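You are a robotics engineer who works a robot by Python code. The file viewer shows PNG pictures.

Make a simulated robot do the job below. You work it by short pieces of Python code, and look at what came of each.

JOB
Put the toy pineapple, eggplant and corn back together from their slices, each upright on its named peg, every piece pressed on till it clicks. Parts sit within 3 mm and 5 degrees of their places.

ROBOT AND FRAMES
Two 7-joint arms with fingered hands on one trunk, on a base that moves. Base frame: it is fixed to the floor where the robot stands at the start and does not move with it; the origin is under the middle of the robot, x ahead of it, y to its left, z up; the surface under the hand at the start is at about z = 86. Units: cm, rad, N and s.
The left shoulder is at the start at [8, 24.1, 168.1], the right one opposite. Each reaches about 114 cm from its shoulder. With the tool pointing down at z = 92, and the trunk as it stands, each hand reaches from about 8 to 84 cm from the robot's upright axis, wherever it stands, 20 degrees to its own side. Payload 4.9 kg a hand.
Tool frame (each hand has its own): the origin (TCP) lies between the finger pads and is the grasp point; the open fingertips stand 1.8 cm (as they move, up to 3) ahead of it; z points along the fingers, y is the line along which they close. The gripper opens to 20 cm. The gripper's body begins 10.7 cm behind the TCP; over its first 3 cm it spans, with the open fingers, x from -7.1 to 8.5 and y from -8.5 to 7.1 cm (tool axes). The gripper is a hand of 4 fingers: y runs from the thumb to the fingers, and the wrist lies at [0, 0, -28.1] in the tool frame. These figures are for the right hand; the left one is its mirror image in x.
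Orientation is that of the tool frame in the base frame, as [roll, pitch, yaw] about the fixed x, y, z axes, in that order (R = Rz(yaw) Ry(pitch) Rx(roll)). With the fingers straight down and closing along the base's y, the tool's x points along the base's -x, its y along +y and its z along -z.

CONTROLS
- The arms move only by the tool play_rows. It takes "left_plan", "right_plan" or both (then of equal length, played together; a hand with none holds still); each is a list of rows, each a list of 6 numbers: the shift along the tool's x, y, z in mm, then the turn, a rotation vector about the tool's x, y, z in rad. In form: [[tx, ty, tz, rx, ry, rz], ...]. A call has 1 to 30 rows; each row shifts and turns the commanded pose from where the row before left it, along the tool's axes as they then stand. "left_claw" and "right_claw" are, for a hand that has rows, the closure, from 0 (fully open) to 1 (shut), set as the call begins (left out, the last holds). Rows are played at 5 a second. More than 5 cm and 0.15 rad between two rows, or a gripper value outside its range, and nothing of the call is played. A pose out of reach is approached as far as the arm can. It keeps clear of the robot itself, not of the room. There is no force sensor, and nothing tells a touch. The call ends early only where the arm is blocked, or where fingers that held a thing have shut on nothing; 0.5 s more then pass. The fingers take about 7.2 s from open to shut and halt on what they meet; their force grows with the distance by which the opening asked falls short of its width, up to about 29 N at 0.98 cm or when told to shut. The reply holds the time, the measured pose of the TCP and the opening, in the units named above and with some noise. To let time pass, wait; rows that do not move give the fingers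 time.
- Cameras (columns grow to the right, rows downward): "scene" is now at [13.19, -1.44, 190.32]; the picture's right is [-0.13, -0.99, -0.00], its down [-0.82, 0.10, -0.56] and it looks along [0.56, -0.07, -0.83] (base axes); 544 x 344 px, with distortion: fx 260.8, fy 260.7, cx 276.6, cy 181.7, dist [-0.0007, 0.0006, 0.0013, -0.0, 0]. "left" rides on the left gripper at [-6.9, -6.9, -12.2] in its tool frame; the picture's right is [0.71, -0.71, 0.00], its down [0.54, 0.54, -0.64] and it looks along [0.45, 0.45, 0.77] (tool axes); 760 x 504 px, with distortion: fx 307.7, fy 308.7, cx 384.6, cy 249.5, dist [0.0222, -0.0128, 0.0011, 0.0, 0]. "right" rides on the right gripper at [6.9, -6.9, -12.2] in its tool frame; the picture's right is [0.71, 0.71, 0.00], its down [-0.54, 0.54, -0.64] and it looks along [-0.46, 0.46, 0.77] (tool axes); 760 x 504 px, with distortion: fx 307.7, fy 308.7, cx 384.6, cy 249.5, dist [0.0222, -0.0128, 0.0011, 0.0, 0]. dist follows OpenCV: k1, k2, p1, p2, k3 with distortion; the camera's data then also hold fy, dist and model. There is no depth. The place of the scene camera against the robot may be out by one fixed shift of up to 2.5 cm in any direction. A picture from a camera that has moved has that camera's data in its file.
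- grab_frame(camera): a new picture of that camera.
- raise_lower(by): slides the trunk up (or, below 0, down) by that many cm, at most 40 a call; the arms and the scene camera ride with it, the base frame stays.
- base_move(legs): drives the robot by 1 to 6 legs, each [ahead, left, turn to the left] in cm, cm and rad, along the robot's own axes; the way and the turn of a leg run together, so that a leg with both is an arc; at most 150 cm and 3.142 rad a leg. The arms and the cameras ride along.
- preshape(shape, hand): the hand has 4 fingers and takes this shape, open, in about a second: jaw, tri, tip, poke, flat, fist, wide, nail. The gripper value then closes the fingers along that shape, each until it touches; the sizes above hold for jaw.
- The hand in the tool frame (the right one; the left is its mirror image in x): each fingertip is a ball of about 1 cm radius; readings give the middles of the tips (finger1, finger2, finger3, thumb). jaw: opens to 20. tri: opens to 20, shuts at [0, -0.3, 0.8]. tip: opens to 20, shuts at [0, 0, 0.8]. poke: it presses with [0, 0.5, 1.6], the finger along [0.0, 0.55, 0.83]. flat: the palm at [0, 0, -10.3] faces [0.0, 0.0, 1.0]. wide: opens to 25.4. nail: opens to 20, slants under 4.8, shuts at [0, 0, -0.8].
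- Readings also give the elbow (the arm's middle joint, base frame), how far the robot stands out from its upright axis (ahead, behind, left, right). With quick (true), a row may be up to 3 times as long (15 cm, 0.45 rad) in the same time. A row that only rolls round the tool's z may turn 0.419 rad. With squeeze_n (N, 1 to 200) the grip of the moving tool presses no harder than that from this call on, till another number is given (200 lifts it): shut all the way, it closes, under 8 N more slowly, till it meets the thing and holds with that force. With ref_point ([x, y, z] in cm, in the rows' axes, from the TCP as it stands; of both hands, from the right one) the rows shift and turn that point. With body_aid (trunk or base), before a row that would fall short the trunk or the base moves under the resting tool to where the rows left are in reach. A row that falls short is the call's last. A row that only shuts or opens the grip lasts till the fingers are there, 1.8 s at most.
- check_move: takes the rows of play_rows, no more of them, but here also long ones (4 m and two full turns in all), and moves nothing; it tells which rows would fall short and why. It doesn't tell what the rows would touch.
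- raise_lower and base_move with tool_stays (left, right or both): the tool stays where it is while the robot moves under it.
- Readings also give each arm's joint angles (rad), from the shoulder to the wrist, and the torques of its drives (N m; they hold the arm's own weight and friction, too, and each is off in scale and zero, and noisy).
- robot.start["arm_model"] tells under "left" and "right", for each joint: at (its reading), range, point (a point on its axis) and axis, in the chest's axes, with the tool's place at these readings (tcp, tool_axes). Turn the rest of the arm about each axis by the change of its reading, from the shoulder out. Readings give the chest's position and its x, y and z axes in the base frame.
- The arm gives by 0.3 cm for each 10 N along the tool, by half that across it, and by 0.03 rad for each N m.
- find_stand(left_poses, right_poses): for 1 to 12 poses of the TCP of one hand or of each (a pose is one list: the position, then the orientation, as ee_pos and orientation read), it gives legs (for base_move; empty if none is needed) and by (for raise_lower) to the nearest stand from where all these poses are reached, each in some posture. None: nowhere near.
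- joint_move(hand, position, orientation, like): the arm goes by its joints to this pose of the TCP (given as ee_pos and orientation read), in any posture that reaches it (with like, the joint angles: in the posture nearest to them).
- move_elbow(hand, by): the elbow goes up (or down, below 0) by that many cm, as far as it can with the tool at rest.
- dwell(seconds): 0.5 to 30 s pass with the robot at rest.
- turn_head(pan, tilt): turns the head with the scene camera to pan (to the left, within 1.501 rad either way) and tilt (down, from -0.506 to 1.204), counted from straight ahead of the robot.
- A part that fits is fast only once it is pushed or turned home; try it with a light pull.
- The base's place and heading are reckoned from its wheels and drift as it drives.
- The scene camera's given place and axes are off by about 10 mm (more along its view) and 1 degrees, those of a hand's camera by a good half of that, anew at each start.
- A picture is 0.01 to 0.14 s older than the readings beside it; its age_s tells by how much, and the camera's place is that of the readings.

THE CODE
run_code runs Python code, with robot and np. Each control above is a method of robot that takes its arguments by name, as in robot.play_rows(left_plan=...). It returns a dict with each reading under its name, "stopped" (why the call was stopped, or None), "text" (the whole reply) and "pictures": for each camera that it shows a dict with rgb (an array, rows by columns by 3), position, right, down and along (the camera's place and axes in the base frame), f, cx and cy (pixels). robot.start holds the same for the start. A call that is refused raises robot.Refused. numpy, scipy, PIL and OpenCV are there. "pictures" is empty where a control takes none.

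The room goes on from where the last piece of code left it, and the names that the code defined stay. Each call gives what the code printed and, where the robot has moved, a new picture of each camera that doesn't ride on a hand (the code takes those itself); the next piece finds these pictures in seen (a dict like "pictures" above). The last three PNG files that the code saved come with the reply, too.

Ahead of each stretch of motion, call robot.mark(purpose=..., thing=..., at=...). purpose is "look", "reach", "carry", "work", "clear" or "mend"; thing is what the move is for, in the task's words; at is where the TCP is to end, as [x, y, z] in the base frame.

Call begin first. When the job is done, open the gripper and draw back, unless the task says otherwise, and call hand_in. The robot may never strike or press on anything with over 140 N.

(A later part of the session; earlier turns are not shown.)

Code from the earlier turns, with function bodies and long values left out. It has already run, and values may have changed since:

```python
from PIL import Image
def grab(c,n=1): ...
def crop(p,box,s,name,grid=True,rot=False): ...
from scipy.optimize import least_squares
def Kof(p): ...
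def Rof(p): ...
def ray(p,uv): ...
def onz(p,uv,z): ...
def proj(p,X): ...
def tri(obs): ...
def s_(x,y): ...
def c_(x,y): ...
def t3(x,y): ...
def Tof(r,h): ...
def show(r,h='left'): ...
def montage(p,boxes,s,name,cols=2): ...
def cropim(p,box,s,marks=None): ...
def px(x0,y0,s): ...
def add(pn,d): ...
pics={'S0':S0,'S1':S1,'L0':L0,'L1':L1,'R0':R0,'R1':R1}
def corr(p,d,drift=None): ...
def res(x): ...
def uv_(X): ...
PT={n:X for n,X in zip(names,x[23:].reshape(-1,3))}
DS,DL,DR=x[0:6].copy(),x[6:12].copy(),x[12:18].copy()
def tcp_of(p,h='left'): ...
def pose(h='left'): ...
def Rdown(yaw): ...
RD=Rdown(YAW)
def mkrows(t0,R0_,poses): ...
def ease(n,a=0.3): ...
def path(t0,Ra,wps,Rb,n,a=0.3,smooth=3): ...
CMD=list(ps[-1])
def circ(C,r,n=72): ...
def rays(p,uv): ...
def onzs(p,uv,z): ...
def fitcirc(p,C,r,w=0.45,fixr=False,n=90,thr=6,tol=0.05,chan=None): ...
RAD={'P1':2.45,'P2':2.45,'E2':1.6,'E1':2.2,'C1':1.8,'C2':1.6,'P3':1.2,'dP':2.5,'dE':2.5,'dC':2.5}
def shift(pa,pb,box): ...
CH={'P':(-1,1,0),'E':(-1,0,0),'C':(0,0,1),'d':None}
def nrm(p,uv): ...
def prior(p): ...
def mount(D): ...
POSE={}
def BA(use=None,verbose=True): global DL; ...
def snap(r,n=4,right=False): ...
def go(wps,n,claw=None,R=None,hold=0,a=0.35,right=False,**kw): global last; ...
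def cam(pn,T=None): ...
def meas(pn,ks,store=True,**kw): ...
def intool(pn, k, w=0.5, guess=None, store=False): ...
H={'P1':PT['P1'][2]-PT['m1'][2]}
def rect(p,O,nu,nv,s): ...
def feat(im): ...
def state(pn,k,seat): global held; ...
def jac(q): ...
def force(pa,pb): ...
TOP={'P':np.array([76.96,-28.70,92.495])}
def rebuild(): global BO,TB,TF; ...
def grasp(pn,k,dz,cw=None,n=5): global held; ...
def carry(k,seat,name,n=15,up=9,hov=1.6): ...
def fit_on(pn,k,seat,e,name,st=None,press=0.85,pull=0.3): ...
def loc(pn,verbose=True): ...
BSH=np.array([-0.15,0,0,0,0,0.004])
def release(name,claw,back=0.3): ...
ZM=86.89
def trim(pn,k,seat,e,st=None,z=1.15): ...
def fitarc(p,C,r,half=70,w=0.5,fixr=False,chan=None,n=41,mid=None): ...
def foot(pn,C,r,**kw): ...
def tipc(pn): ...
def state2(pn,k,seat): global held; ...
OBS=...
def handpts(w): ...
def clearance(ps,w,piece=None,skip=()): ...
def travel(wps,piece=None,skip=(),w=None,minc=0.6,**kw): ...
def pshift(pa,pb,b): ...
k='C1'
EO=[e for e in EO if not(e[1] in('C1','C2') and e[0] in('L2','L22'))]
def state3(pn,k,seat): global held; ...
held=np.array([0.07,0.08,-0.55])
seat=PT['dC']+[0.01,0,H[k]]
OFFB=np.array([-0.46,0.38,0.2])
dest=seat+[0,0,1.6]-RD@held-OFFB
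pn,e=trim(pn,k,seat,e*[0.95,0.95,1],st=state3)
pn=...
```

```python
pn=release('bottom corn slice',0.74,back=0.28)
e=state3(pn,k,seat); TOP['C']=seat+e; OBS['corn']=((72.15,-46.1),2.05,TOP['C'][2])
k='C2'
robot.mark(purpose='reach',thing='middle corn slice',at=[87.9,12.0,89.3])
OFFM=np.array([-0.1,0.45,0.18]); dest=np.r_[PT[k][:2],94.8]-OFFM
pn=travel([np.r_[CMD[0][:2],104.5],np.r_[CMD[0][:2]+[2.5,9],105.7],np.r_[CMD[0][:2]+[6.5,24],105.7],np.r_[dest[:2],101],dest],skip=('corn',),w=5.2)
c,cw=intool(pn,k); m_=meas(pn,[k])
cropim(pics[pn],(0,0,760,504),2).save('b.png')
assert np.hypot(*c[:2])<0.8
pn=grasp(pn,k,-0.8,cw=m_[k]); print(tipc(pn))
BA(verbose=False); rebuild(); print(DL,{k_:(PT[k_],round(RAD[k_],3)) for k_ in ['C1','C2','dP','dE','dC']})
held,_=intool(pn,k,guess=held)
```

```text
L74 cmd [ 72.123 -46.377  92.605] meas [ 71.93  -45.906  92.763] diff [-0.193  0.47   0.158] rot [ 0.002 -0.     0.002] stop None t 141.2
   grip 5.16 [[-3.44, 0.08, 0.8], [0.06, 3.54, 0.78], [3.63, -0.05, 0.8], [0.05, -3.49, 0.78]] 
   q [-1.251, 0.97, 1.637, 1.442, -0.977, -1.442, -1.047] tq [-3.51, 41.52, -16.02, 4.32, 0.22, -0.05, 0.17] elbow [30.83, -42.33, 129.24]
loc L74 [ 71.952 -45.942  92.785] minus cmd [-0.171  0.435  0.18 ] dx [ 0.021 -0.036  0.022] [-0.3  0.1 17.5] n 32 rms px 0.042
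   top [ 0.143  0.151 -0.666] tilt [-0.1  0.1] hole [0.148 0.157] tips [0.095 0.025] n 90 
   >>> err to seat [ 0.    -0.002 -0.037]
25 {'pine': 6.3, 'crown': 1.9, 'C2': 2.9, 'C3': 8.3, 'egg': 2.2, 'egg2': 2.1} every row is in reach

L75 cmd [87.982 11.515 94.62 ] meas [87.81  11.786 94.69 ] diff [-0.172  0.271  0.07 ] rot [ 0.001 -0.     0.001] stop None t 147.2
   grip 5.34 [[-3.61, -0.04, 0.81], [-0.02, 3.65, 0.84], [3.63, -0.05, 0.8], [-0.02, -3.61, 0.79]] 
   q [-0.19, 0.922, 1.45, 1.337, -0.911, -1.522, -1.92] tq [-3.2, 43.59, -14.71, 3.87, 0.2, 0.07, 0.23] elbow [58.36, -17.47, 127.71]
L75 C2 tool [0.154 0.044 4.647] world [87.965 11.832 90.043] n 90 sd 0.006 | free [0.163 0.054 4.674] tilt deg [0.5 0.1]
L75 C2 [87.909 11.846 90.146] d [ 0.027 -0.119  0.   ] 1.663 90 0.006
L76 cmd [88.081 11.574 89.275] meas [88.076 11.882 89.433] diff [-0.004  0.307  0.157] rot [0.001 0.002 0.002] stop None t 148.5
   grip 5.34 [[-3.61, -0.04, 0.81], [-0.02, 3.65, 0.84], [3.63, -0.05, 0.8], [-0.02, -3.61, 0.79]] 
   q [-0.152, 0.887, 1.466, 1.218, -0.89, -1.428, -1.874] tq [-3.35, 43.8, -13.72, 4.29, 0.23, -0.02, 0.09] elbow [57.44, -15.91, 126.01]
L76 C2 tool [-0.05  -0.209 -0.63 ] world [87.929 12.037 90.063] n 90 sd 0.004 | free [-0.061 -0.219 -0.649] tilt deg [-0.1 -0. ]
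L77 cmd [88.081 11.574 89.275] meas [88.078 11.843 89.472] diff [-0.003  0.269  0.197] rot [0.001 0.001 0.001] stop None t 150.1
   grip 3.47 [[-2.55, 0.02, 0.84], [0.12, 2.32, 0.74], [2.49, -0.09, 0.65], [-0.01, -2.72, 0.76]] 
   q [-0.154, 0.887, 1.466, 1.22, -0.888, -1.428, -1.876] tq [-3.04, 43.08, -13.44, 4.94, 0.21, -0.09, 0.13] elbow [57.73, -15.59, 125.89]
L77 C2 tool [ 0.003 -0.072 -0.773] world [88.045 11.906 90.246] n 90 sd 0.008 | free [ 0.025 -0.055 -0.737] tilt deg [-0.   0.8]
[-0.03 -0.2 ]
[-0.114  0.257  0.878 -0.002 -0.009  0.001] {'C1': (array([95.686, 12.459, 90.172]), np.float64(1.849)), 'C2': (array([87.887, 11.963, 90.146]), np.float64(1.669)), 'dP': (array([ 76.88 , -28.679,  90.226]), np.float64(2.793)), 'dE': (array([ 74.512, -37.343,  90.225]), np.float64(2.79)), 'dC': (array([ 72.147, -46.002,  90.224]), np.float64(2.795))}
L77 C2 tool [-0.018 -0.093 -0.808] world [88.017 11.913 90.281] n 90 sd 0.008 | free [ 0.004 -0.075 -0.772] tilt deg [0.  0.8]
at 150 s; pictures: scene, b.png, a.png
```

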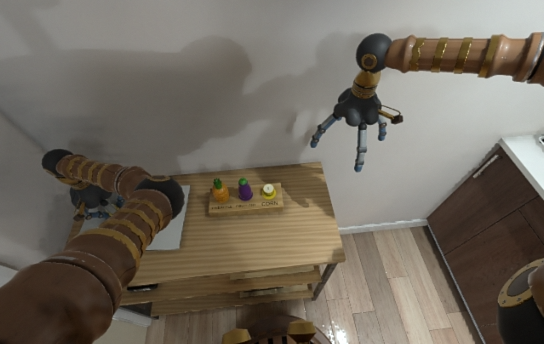

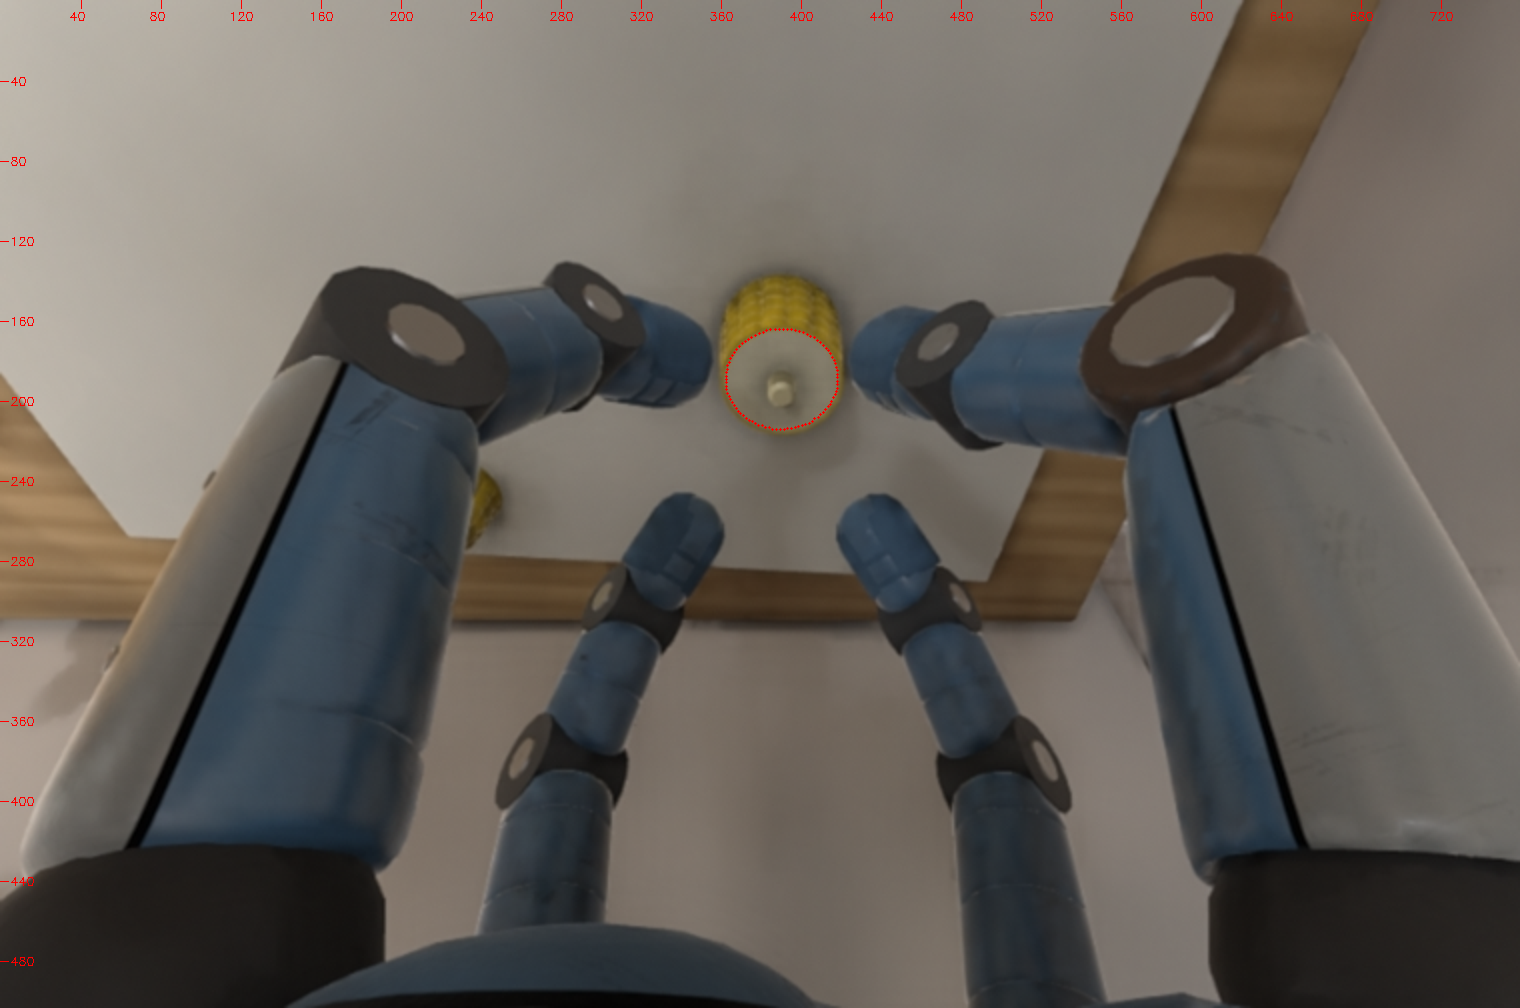

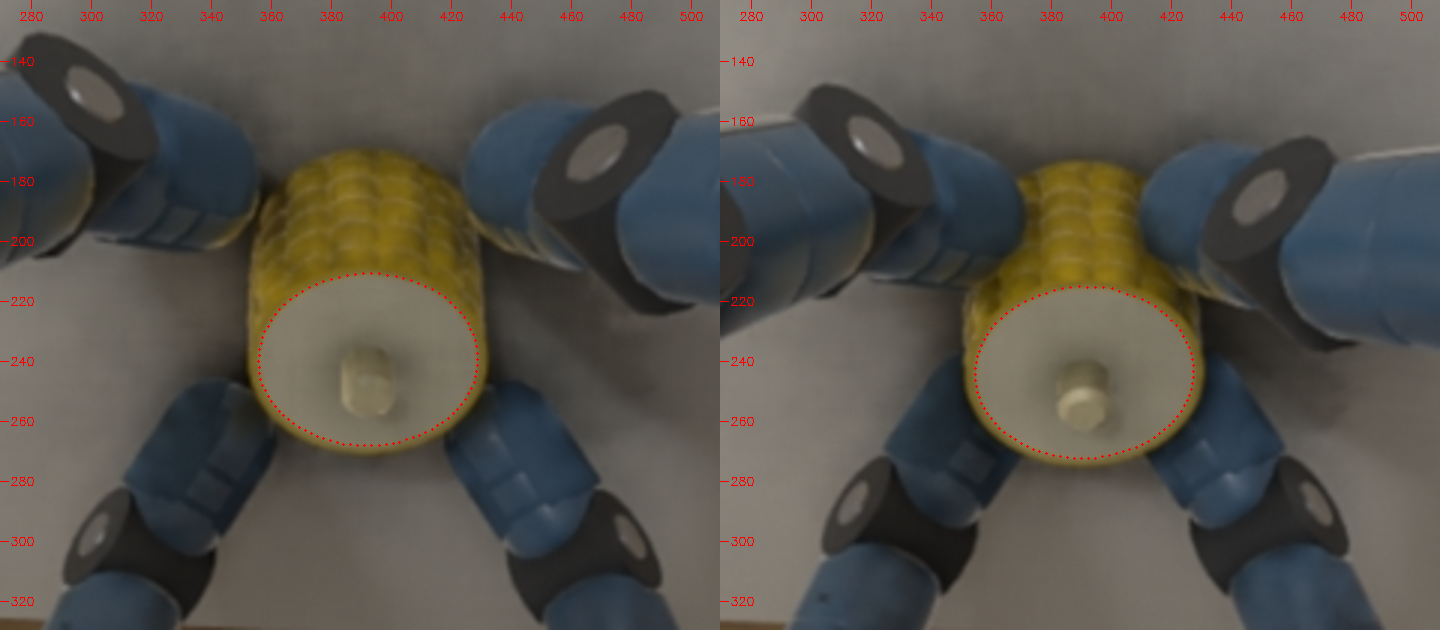

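```python
del OBS['C2']
H[k]=PT[k][2]-ZM-0.02; seat=np.r_[PT['dC'][:2]+[0.02,0],TOP['C'][2]+H[k]]
OFFB=np.array([-0.1,0.46,0.25])
dest=seat+[0,0,1.6]-RD@held-OFFB
robot.mark(purpose='carry',thing='middle corn slice onto the bottom slice',at=[72.2,-46.1,95.9])
pn=travel([np.r_[CMD[0][:2],100],np.r_[dest[:2]+[6.5,24],106.3],np.r_[dest[:2]+[2.5,9],106.3],np.r_[dest[:2],105],dest],piece=(2.05,2.5),skip=('corn',),right=True)
e=state3(pn,k,seat); ph=pn
pn,e=trim(pn,k,seat,e*[0.95,0.95,1],st=state3)
if np.hypot(*e[:2])<0.16:
    pn,ok=fit_on(pn,k,seat,e,'middle corn slice',st=state3,pull=0.3); print(ok)
montage(None,[(pics[pn],(310,120,470,300)),(pics.get('R'+pn[1:]) or grab('right',4),(450,180,610,360))],5,'a.png')
```

```text
25 {'pine': 6.2, 'crown': 1.7, 'C3': 6.4, 'egg': 3.3, 'egg2': 2.0} every row is in reach

L78 cmd [ 72.329 -46.533  97.228] meas [ 72.038 -46.397  97.485] diff [-0.291  0.135  0.257] rot [ 0.002 -0.     0.   ] stop None t 156.2
   grip 3.42 [[-2.55, 0.02, 0.84], [0.12, 2.32, 0.74], [2.52, 0.09, 0.72], [-0.08, -2.59, 0.69]] 
   q [-1.262, 1.016, 1.602, 1.511, -1.016, -1.511, -1.072] tq [-3.79, 42.64, -16.82, 3.55, 0.22, -0.05, 0.18] elbow [30.48, -43.54, 130.57]
loc L78 [ 72.154 -46.269  97.48 ] minus cmd [-0.175  0.264  0.252] dx [ 0.116  0.129 -0.005] [-0.8  0.  19.4] n 42 rms px 0.029
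   top [ 0.03  -0.051 -0.764] tilt [0.2 1. ] hole [0.05  0.003] tips [-0.015 -0.135] n 90 
   >>> err to seat [ 0.031 -0.245  1.557]
L79 cmd [ 72.299 -46.3    96.821] meas [ 72.079 -46.024  97.056] diff [-0.22   0.277  0.236] rot [ 0.001 -0.001 -0.   ] stop None t 157.1
   grip 3.46 [[-2.55, 0.02, 0.84], [0.12, 2.32, 0.74], [2.52, 0.09, 0.72], [-0.08, -2.59, 0.69]] 
   q [-1.262, 1.009, 1.606, 1.515, -1.009, -1.508, -1.075] tq [-3.69, 42.04, -16.76, 3.07, 0.24, -0.08, 0.13] elbow [30.56, -43.09, 129.96]
loc L79 [ 72.107 -45.961  97.138] minus cmd [-0.193  0.34   0.318] dx [0.028 0.063 0.082] [-0.3  0.3 19.7] n 42 rms px 0.026
   top [ 0.031 -0.063 -0.765] tilt [-0.  1.] hole [ 0.04  -0.006] tips [-0.015 -0.135] n 90 
   >>> err to seat [-0.03   0.066  1.217]
L80 cmd [ 72.323 -46.353  95.504] meas [ 72.127 -45.998  95.789] diff [-0.196  0.355  0.286] rot [0.001 0.    0.   ] stop None t 158.4
   grip 3.47 [[-2.55, 0.02, 0.84], [0.12, 2.32, 0.74], [2.52, 0.09, 0.72], [-0.08, -2.59, 0.69]] 
   q [-1.257, 0.995, 1.609, 1.489, -0.997, -1.492, -1.063] tq [-2.12, 39.83, -14.19, 3.78, -0.06, -0.12, 0.08] elbow [30.8, -42.87, 129.67]
loc L80 [ 72.184 -46.035  95.889] minus cmd [-0.139  0.318  0.385] dx [ 0.057 -0.037  0.099] [-0.  -0.2 19.4] n 39 rms px 0.027
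   top [ 0.028 -0.038 -0.777] tilt [-0.1  0.5] hole [ 0.035 -0.012] tips [-0.015 -0.135] n 90 
   >>> err to seat [ 0.04  -0.006 -0.02 ]
   force on hand (chest axes) [ 0.5 -2.   3.8]
L81 cmd [ 72.323 -46.353  94.754] meas [ 72.166 -46.041  95.807] diff [-0.157  0.312  1.054] rot [ 0.001 -0.001  0.001] stop None t 159.4
   grip 3.5 [[-2.62, 0.01, 0.69], [0.12, 2.32, 0.74], [2.52, 0.09, 0.72], [-0.08, -2.59, 0.69]] 
   q [-1.25, 1.002, 1.618, 1.48, -1.004, -1.482, -1.065] tq [-0.67, 30.91, -7.77, 1.2, 0.03, 0.84, 0.1] elbow [30.99, -43.18, 130.08]
loc L81 [ 72.199 -46.032  95.806] minus cmd [-0.124  0.321  1.053] dx [ 0.033  0.009 -0.001] [-0.5  0.4 19.1] n 39 rms px 0.024
   top [ 0.024 -0.028 -0.849] tilt [-0.   0.2] hole [ 0.031 -0.015] tips [-0.05  -0.135] n 90 
   >>> err to seat [ 0.05  -0.002 -0.031]
   force on hand (chest axes) [-2.9 -3.2 22.8]
deflection 0.7351421535863807
L82 cmd [ 72.323 -46.353  95.839] meas [ 72.124 -46.015  95.828] diff [-0.199  0.338 -0.011] rot [ 0.001  0.002 -0.   ] stop None t 160.4
   grip 3.47 [[-2.59, 0.06, 0.78], [0.12, 2.32, 0.74], [2.46, 0.05, 0.71], [-0.08, -2.59, 0.69]] 
   q [-1.257, 1.0, 1.618, 1.494, -1.0, -1.489, -1.072] tq [-1.8, 42.75, -18.19, 5.31, -0.31, 0.09, 0.15] elbow [30.47, -43.04, 129.71]
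loc L82 [ 72.19  -46.008  95.89 ] minus cmd [-0.133  0.345  0.051] dx [0.065 0.007 0.062] [-1.  -1.1 19.1] n 39 rms px 0.027
   top [-0.004 -0.018 -0.772] tilt [0.4 0.4] hole [0.028 0.004] tips [-0.065 -0.135] n 90 
   >>> err to seat [ 0.049  0.005 -0.025]
   force on hand (chest axes) [-0.1 -2.5 -4.9]
rise 0.0055191807144296945 deflection -0.26645769812323294
True
at 160 s; pictures: scene, a.png
```

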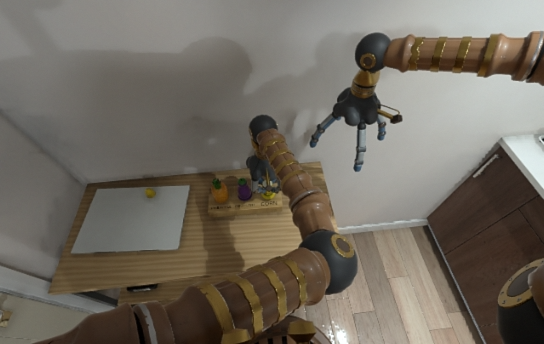

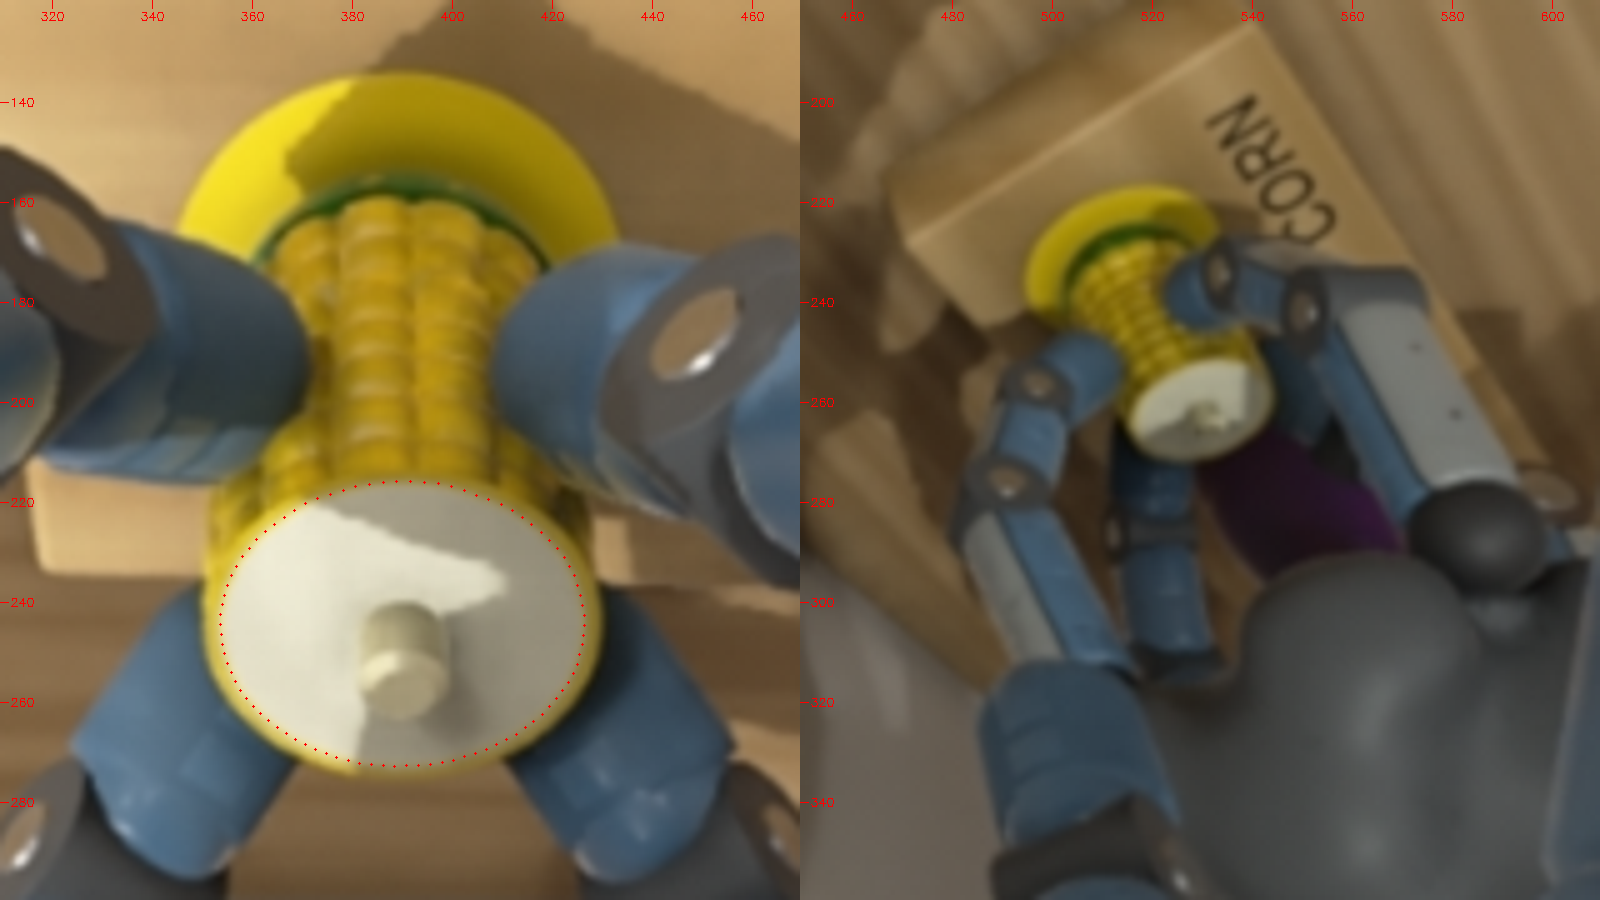

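```python
pn=release('middle corn slice',0.75,back=0.26)
e=state3(pn,k,seat); TOP['C']=seat+e; OBS['corn']=((72.15,-46.1),2.05,TOP['C'][2])
k='C3'; PT[k]=foot('L14',PT[k][:2],1.75,half=60)[0]
robot.mark(purpose='reach',thing='corn tip',at=[90.9,-2.5,89.0])
OFFM=np.array([-0.1,0.35,0.15]); dest=np.r_[PT[k][:2],95.0]-OFFM
pn=travel([np.r_[CMD[0][:2],104.7],np.r_[CMD[0][:2]+[3.5,9],105.7],np.r_[CMD[0][:2]+[10,23],105],np.r_[dest[:2],101],dest],skip=('corn',),w=5.0)
C,r_=foot(pn,PT[k][:2],1.78); t,R=prior(pics[pn])
assert np.hypot(*(C-t)[:2])<0.8
pa=go([CMD[0]+np.r_[(C-t)[:2],-1.0],CMD[0]+np.r_[C[:2],ZM+2.1]-t],5)
C,r_=foot(pa,C[:2],r_,half=40,fixr=True); t,R=prior(pics[pa]); pb=pa
if np.hypot(*(C-t)[:2])<0.3:
    pb=go([],0,claw=1.0,hold=1); print(tipc(pb)); print(pshift(pa,pb,(365,220,415,265)),pshift(pa,pb,(378,175,400,210)))
    foot(pb,np.r_[C[:2],ZM+0.13],r_,half=22,fixr=True)
montage(None,[(pics[pa],(340,160,440,300)),(pics[pb],(340,160,440,300))],8,'a.png')
```

```text
L83 cmd [ 72.323 -46.353  95.579] meas [ 72.151 -45.963  95.75 ] diff [-0.172  0.39   0.171] rot [0.001 0.001 0.001] stop None t 161.5
   grip 5.06 [[-3.52, 0.02, 0.79], [0.09, 3.44, 0.81], [3.44, 0.0, 0.84], [0.0, -3.4, 0.82]] 
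   q [-1.257, 0.998, 1.616, 1.491, -1.0, -1.487, -1.068] tq [-3.2, 41.43, -16.65, 3.48, 0.16, -0.07, 0.18] elbow [30.67, -43.17, 129.59]
loc L83 [ 72.2   -45.971  95.838] minus cmd [-0.123  0.382  0.259] dx [ 0.049 -0.009  0.088] [-0.1 -0.5 19.9] n 39 rms px 0.029
   top [-0.04   0.005 -0.85 ] tilt [-0.   0.2] hole [-0.033  0.017] tips [-0.04  0.02] n 90 
   >>> err to seat [ 0.013 -0.002  0.002]
L14 foot [90.961 -2.5   86.89 ] r 1.755 sd 0.008 tool [5.917 4.568 7.162]
20 {'pine': 5.6, 'crown': 1.2, 'C3': 2.7, 'egg': 2.5, 'egg2': 2.2} every row is in reach

L84 cmd [91.061 -2.85  94.85 ] meas [90.885 -2.414 95.003] diff [-0.176  0.436  0.153] rot [0.002 0.002 0.001] stop None t 165.8
   grip 5.1 [[-3.52, 0.02, 0.79], [0.17, 3.53, 0.79], [3.46, -0.06, 0.75], [-0.08, -3.55, 0.82]] 
   q [-0.396, 0.948, 1.463, 1.312, -0.941, -1.504, -1.7] tq [-3.88, 43.76, -14.27, 4.13, 0.29, 0.08, 0.08] elbow [55.66, -24.3, 128.41]
L84 foot [90.974 -2.412 86.89 ] r 1.798 sd 0.007 tool [0.086 0.07  8.113]
L85 cmd [91.15  -2.848 88.837] meas [90.866 -2.524 89.045] diff [-0.284  0.323  0.208] rot [0.001 0.    0.001] stop None t 167.1
   grip 5.1 [[-3.52, 0.02, 0.79], [0.17, 3.53, 0.79], [3.46, -0.06, 0.75], [-0.08, -3.55, 0.82]] 
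   q [-0.36, 0.909, 1.492, 1.194, -0.923, -1.4, -1.658] tq [-3.6, 44.88, -13.52, 4.63, 0.27, 0.04, 0.04] elbow [55.65, -22.7, 126.79]
L85 foot [90.85  -2.472 86.89 ] r 1.798 sd 0.007 tool [ 0.011 -0.051  2.155]
L86 cmd [91.15  -2.848 88.837] meas [90.906 -2.496 89.013] diff [-0.244  0.351  0.177] rot [ 0.002 -0.     0.   ] stop None t 169.0
   grip 2.77 [[-2.36, 0.03, 0.66], [-0.12, 2.37, 0.78], [2.24, 0.08, 0.72], [-0.04, -2.11, 0.74]] 
   q [-0.36, 0.909, 1.491, 1.192, -0.922, -1.398, -1.658] tq [-2.94, 44.43, -13.32, 4.42, 0.22, -0.11, 0.1] elbow [55.69, -22.99, 126.7]
[-0.06  0.13]
[-4.109  5.226  0.888] [-2.1    3.52   0.821]
L86 foot [90.987 -2.628 87.02 ] r 1.798 sd 0.007 tool [0.002 0.157 1.993]
at 169 s; pictures: scene, a.png
```

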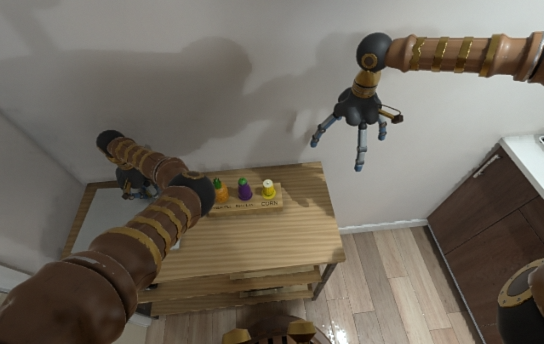

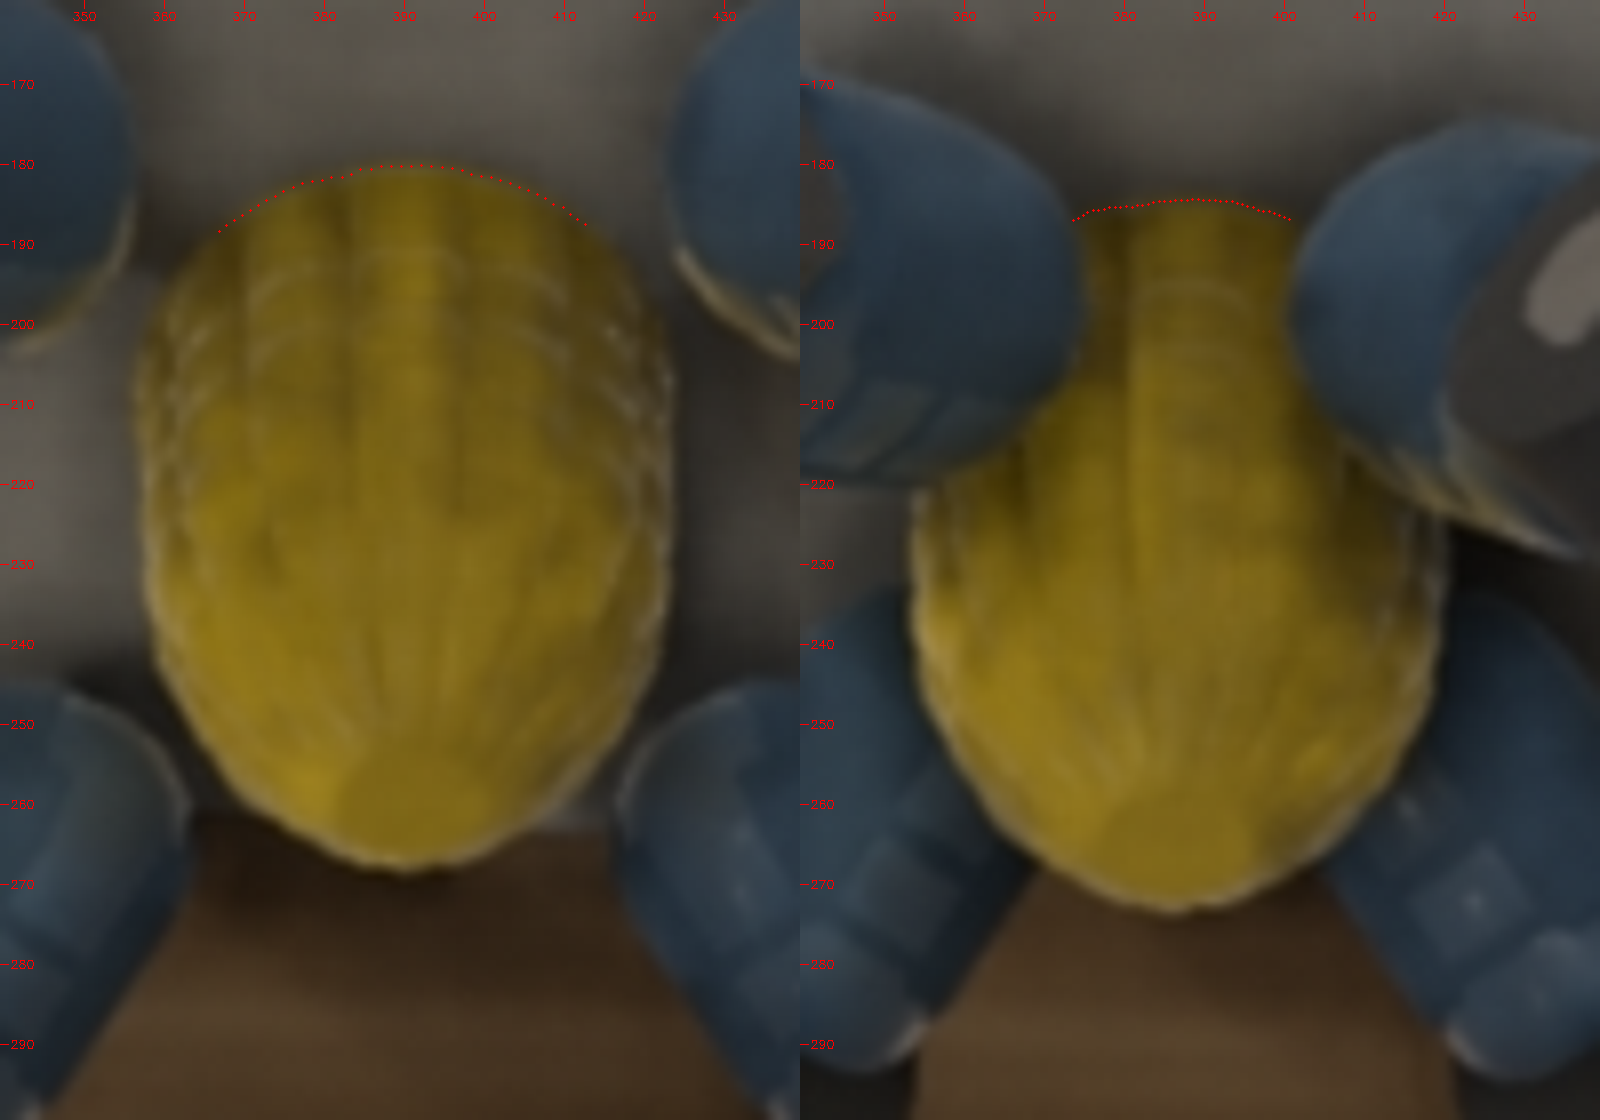

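```python
del OBS['C3']
held=np.array([-0.01,0.16,2.0]); REF=dict(pn=pb,held=held.copy(),box=(362,222,412,266),dist=13.3)
seat=np.r_[PT['dC'][:2]+[0.03,0],TOP['C'][2]]; OFFB=np.array([-0.16,0.35,0.25])
dest=seat+[0,0,1.6]-RD@held-OFFB
robot.mark(purpose='carry',thing='corn tip onto the middle slice',at=[72.1,-46.0,98.7])
pn=travel([np.r_[CMD[0][:2],100],np.r_[dest[:2]+[10,23],105.6],np.r_[dest[:2]+[3.5,9],106],np.r_[dest[:2],105],dest],piece=(1.85,2.1),skip=('corn',),right=True)
e=state2(pn,k,seat)
t,R=POSE[pn]; foot(pn,t+R@held,1.798,half=20,fixr=True,w=0.25,chan=(0,0,-1))
montage(None,[(pics[pn],(340,150,440,290)),(pics['R'+pn[1:]],(475,200,575,340))],8,'a.png')
```

```text
20 {'pine': 6.0, 'crown': 1.6, 'egg': 4.4, 'egg2': 2.3} every row is in reach

L87 cmd [ 72.266 -46.208 100.038] meas [ 72.153 -45.94  100.326] diff [-0.113  0.268  0.288] rot [ 0.002 -0.     0.   ] stop None t 173.5
   grip 2.76 [[-2.32, 0.08, 0.68], [-0.04, 2.39, 0.81], [2.19, -0.04, 0.78], [-0.01, -2.08, 0.72]] 
   q [-1.267, 1.044, 1.588, 1.562, -1.042, -1.55, -1.101] tq [-3.91, 41.39, -17.08, 3.71, 0.29, -0.03, 0.09] elbow [30.11, -44.17, 131.73]
loc L87 [ 72.21  -45.928 100.309] minus cmd [-0.056  0.28   0.271] dx [ 0.057  0.012 -0.017] [-1.2  0.1 20.1] n 48 rms px 0.024
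   shift px -0.31 0.33 ncc 0.82 held [-0.019  0.169  1.979] tips [-0.065  0.155] 
   >>> err to seat [ 0.104 -0.08   1.642]
L87 foot [ 72.297 -46.056  98.33 ] r 1.798 sd 0.007 tool [0.007 0.156 1.979]
at 173 s; pictures: scene, a.png
```

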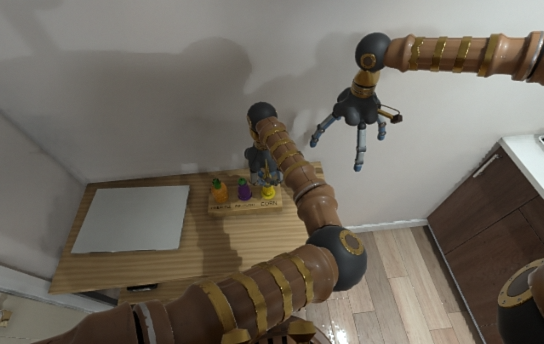

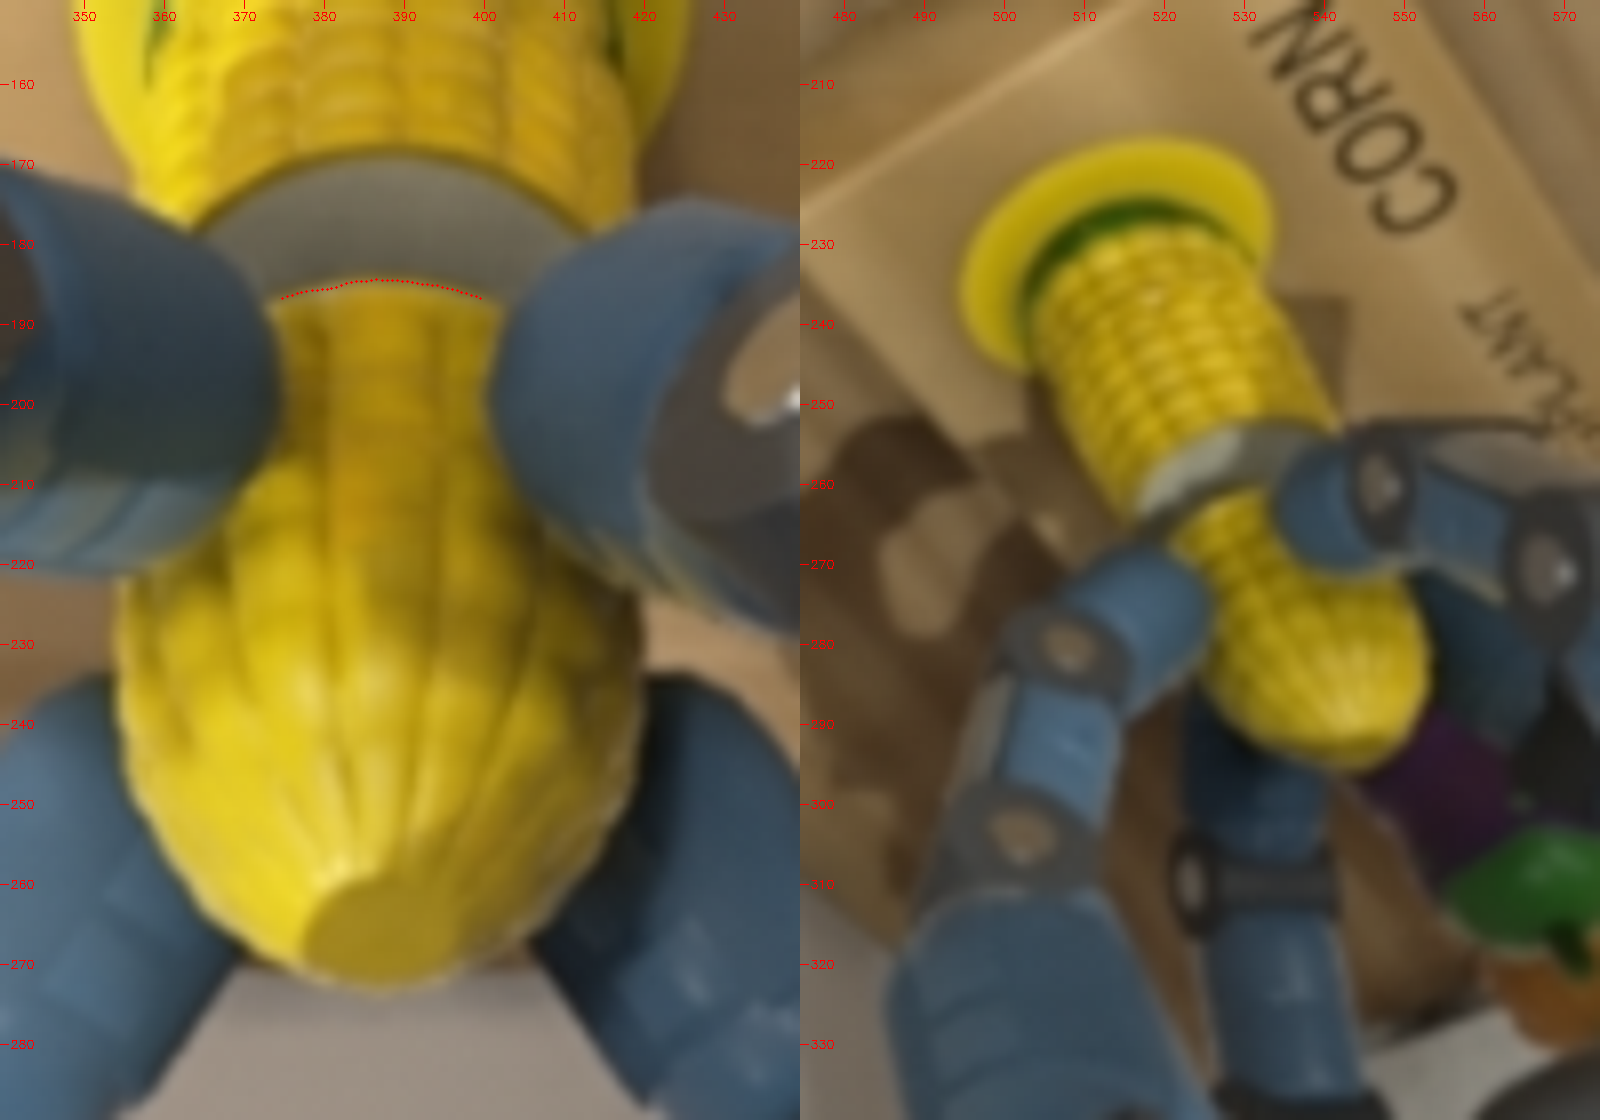

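```python
REF.update(pn=pn,held=np.array([-0.01,0.165,1.98]),box=(366,232,408,270))
e=state2(pn,k,seat)
pn,ok=fit_on(pn,k,seat,e*[1.1,1.1,1],'corn tip',st=state2,pull=0.3); print(ok)
montage(None,[(pics[pn],(340,150,440,290)),(pics.get('R'+pn[1:]) or grab('right',4),(475,200,575,340))],8,'a.png')
```

```text
loc L87 [ 72.21  -45.928 100.309] minus cmd [-0.056  0.28   0.271] dx [ 0.057  0.012 -0.017] [-1.2  0.1 20.1] n 48 rms px 0.024
   shift px 0.02 -0.01 ncc 1.0 held [-0.009  0.164  1.981] tips [-0.065  0.155] 
   >>> err to seat [ 0.11 -0.07  1.64]
L88 cmd [ 72.169 -46.146  98.298] meas [ 72.034 -45.863  98.696] diff [-0.135  0.283  0.398] rot [ 0.001 -0.001  0.001] stop None t 174.7
   grip 2.76 [[-2.32, 0.08, 0.68], [-0.04, 2.39, 0.81], [2.19, -0.04, 0.78], [-0.01, -2.08, 0.72]] 
   q [-1.265, 1.025, 1.597, 1.541, -1.021, -1.531, -1.089] tq [-1.98, 40.02, -15.07, 2.42, 0.33, 0.23, 0.19] elbow [30.31, -43.51, 130.59]
loc L88 [ 72.074 -45.848  98.696] minus cmd [-0.095  0.298  0.398] dx [0.04  0.015 0.   ] [-0.5  0.3 19.4] n 45 rms px 0.023
   shift px -0.08 -0.23 ncc 0.99 held [-0.013  0.168  1.995] tips [-0.065  0.155] 
   >>> err to seat [-0.027  0.004  0.013]
   force on hand (chest axes) [-1.2 -0.2  5.6]
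L89 cmd [ 72.169 -46.146  97.548] meas [ 72.036 -45.856  98.611] diff [-0.133  0.29   1.063] rot [ 0.001 -0.001  0.003] stop None t 175.6
   grip 2.77 [[-2.28, -0.06, 0.7], [-0.04, 2.39, 0.81], [2.19, -0.04, 0.78], [-0.01, -2.08, 0.72]] 
   q [-1.262, 1.021, 1.595, 1.534, -1.019, -1.527, -1.086] tq [-2.02, 30.65, -7.41, -0.61, 0.59, 0.73, 0.12] elbow [30.59, -43.36, 130.55]
loc L89 [ 72.096 -45.864  98.626] minus cmd [-0.074  0.283  1.078] dx [ 0.06  -0.007  0.015] [-0.9  1.  18.3] n 45 rms px 0.024
   shift px -0.19 0.32 ncc 0.98 held [-0.016  0.171  1.959] tips [-0.045  0.155] 
   >>> err to seat [-0.006 -0.016 -0.022]
   force on hand (chest axes) [-3.1 -0.7 26. ]
deflection 0.8066975822665086
L90 cmd [ 72.169 -46.146  98.705] meas [ 72.023 -45.751  98.732] diff [-0.146  0.395  0.028] rot [0.002 0.001 0.003] stop None t 176.6
   grip 2.75 [[-2.28, -0.06, 0.7], [-0.06, 2.34, 0.82], [2.19, -0.04, 0.78], [-0.02, -2.12, 0.72]] 
   q [-1.269, 1.021, 1.593, 1.546, -1.018, -1.536, -1.089] tq [-3.89, 44.12, -18.85, 5.02, 0.02, -0.06, 0.07] elbow [30.27, -43.71, 130.55]
loc L90 [ 72.064 -45.838  98.717] minus cmd [-0.105  0.308  0.012] dx [ 0.04  -0.087 -0.016] [-2.1 -0.4 17.4] n 45 rms px 0.024
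   shift px -0.04 -0.56 ncc 0.99 held [-0.011  0.166  2.016] tips [-0.045  0.11 ] 
   >>> err to seat [-0.038  0.016  0.012]
   force on hand (chest axes) [ 0.5 -0.5 -5.7]
rise 0.033958751908869544 deflection -0.25908761020154714
True
at 177 s; pictures: scene, a.png
```

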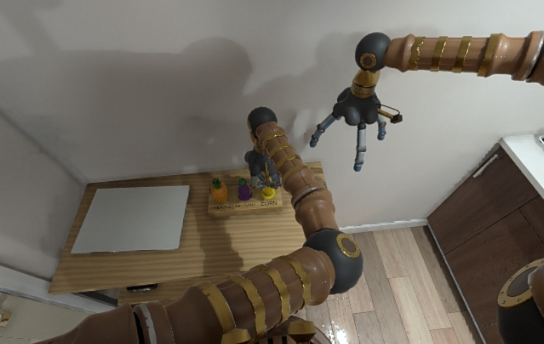

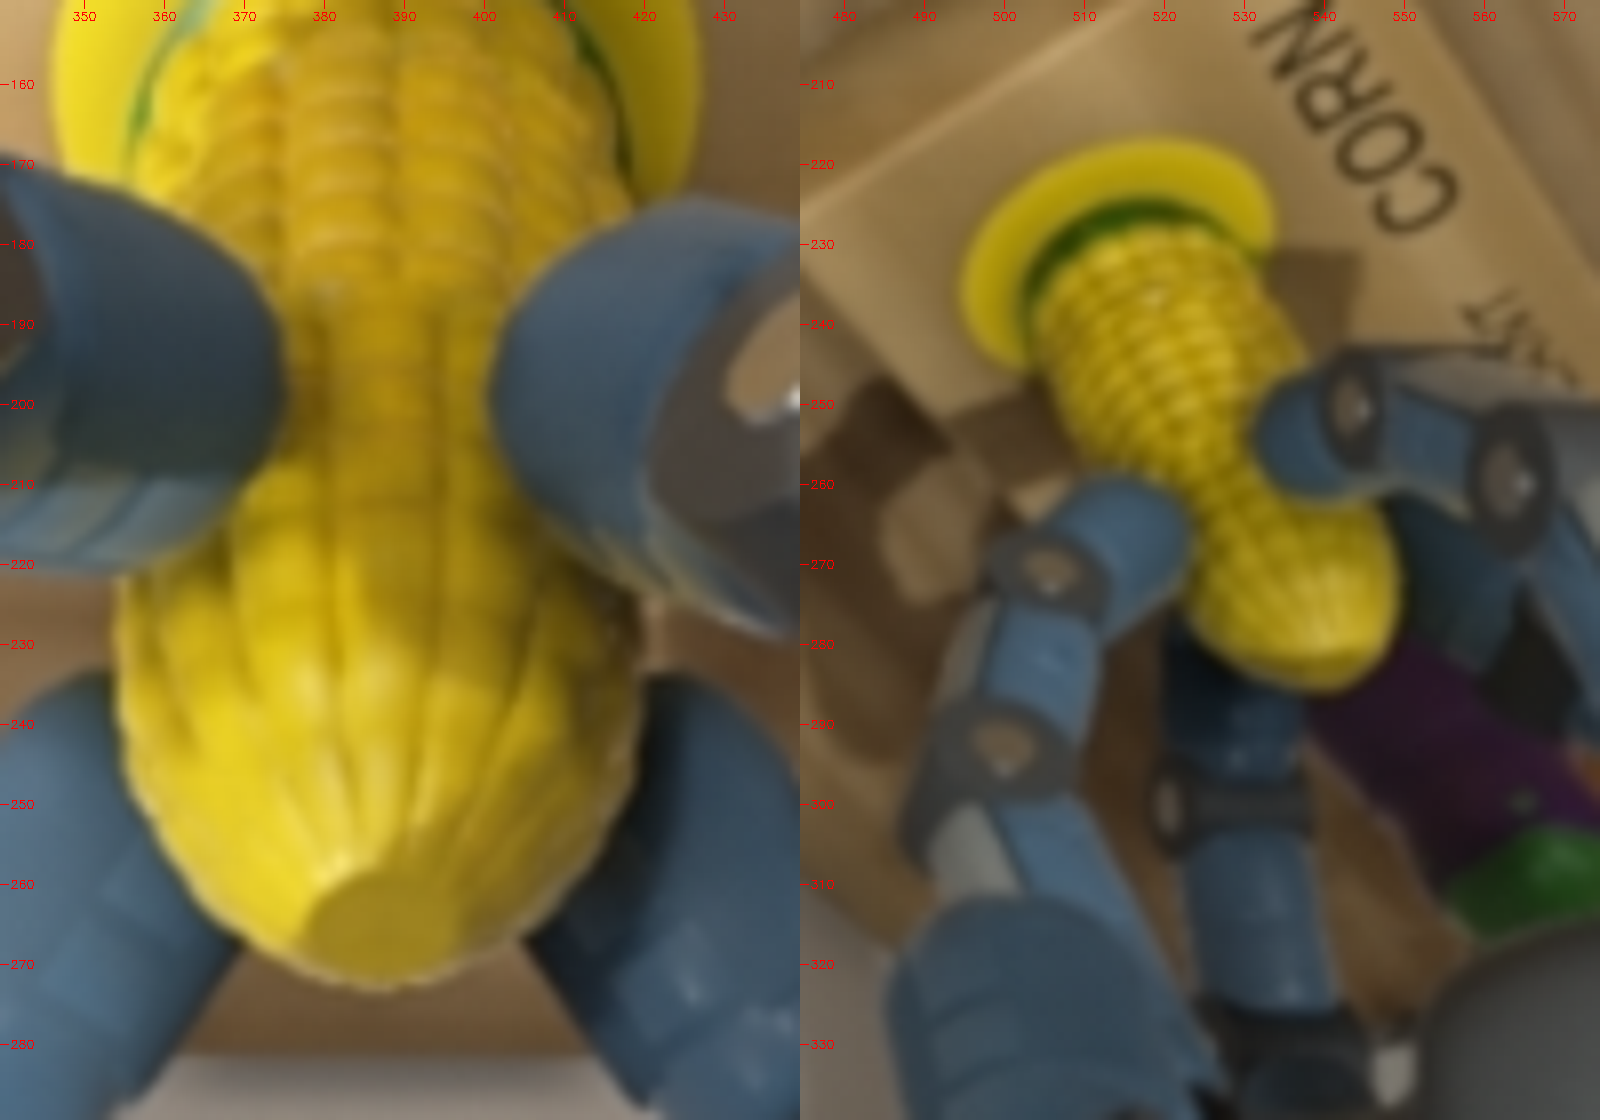

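```python
pn=release('corn tip',0.72,back=0.26)
robot.mark(purpose='clear',thing='finished toys',at=[71,-36,113])
dest=np.array([71,-36.3,113.0])
pn=travel([np.r_[CMD[0][:2],111],dest],skip=('corn',),w=8.0,claw=0.0,hold=14,right=True)
Lf=grab('left',8); Rf=grab('right',8); Sf=grab('scene',8)
cropim(Lf,(170,40,600,290),3).save('a.png'); cropim(Rf,(450,165,630,375),5).rotate(150,Image.BICUBIC).save('b.png'); cropim(Sf,(195,165,295,225),12).save('c.png')
```

```text
L91 cmd [ 72.169 -46.146  98.445] meas [ 72.075 -45.791  98.704] diff [-0.094  0.355  0.259] rot [0.003 0.001 0.001] stop None t 177.7
   grip 5.66 [[-3.55, -0.02, 0.71], [-0.04, 3.47, 0.73], [3.58, 0.02, 0.72], [-0.02, -3.66, 0.72]] 
   q [-1.267, 1.019, 1.592, 1.541, -1.018, -1.534, -1.087] tq [-3.44, 40.85, -15.96, 4.18, 0.23, -0.1, 0.1] elbow [30.57, -43.63, 130.7]
8 {'pine': 9.8, 'crown': 9.9, 'egg': 2.7, 'egg2': 2.8} every row is in reach

L92 cmd [ 71.  -36.3 113. ] meas [ 70.989 -35.999 113.21 ] diff [-0.011  0.301  0.21 ] rot [0.002 0.001 0.   ] stop None t 182.2
   grip 19.94 [[-10.99, -0.03, 0.74], [0.0, 11.03, 0.8], [11.06, 0.01, 0.87], [-0.02, -10.88, 0.74]] 
   q [-1.257, 1.168, 1.543, 1.911, -1.194, -1.724, -1.414] tq [-3.64, 40.01, -17.84, 2.11, 0.15, -0.12, 0.15] elbow [30.8, -46.82, 136.79]
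at 182 s; pictures: scene, a.png, b.png, c.png
```

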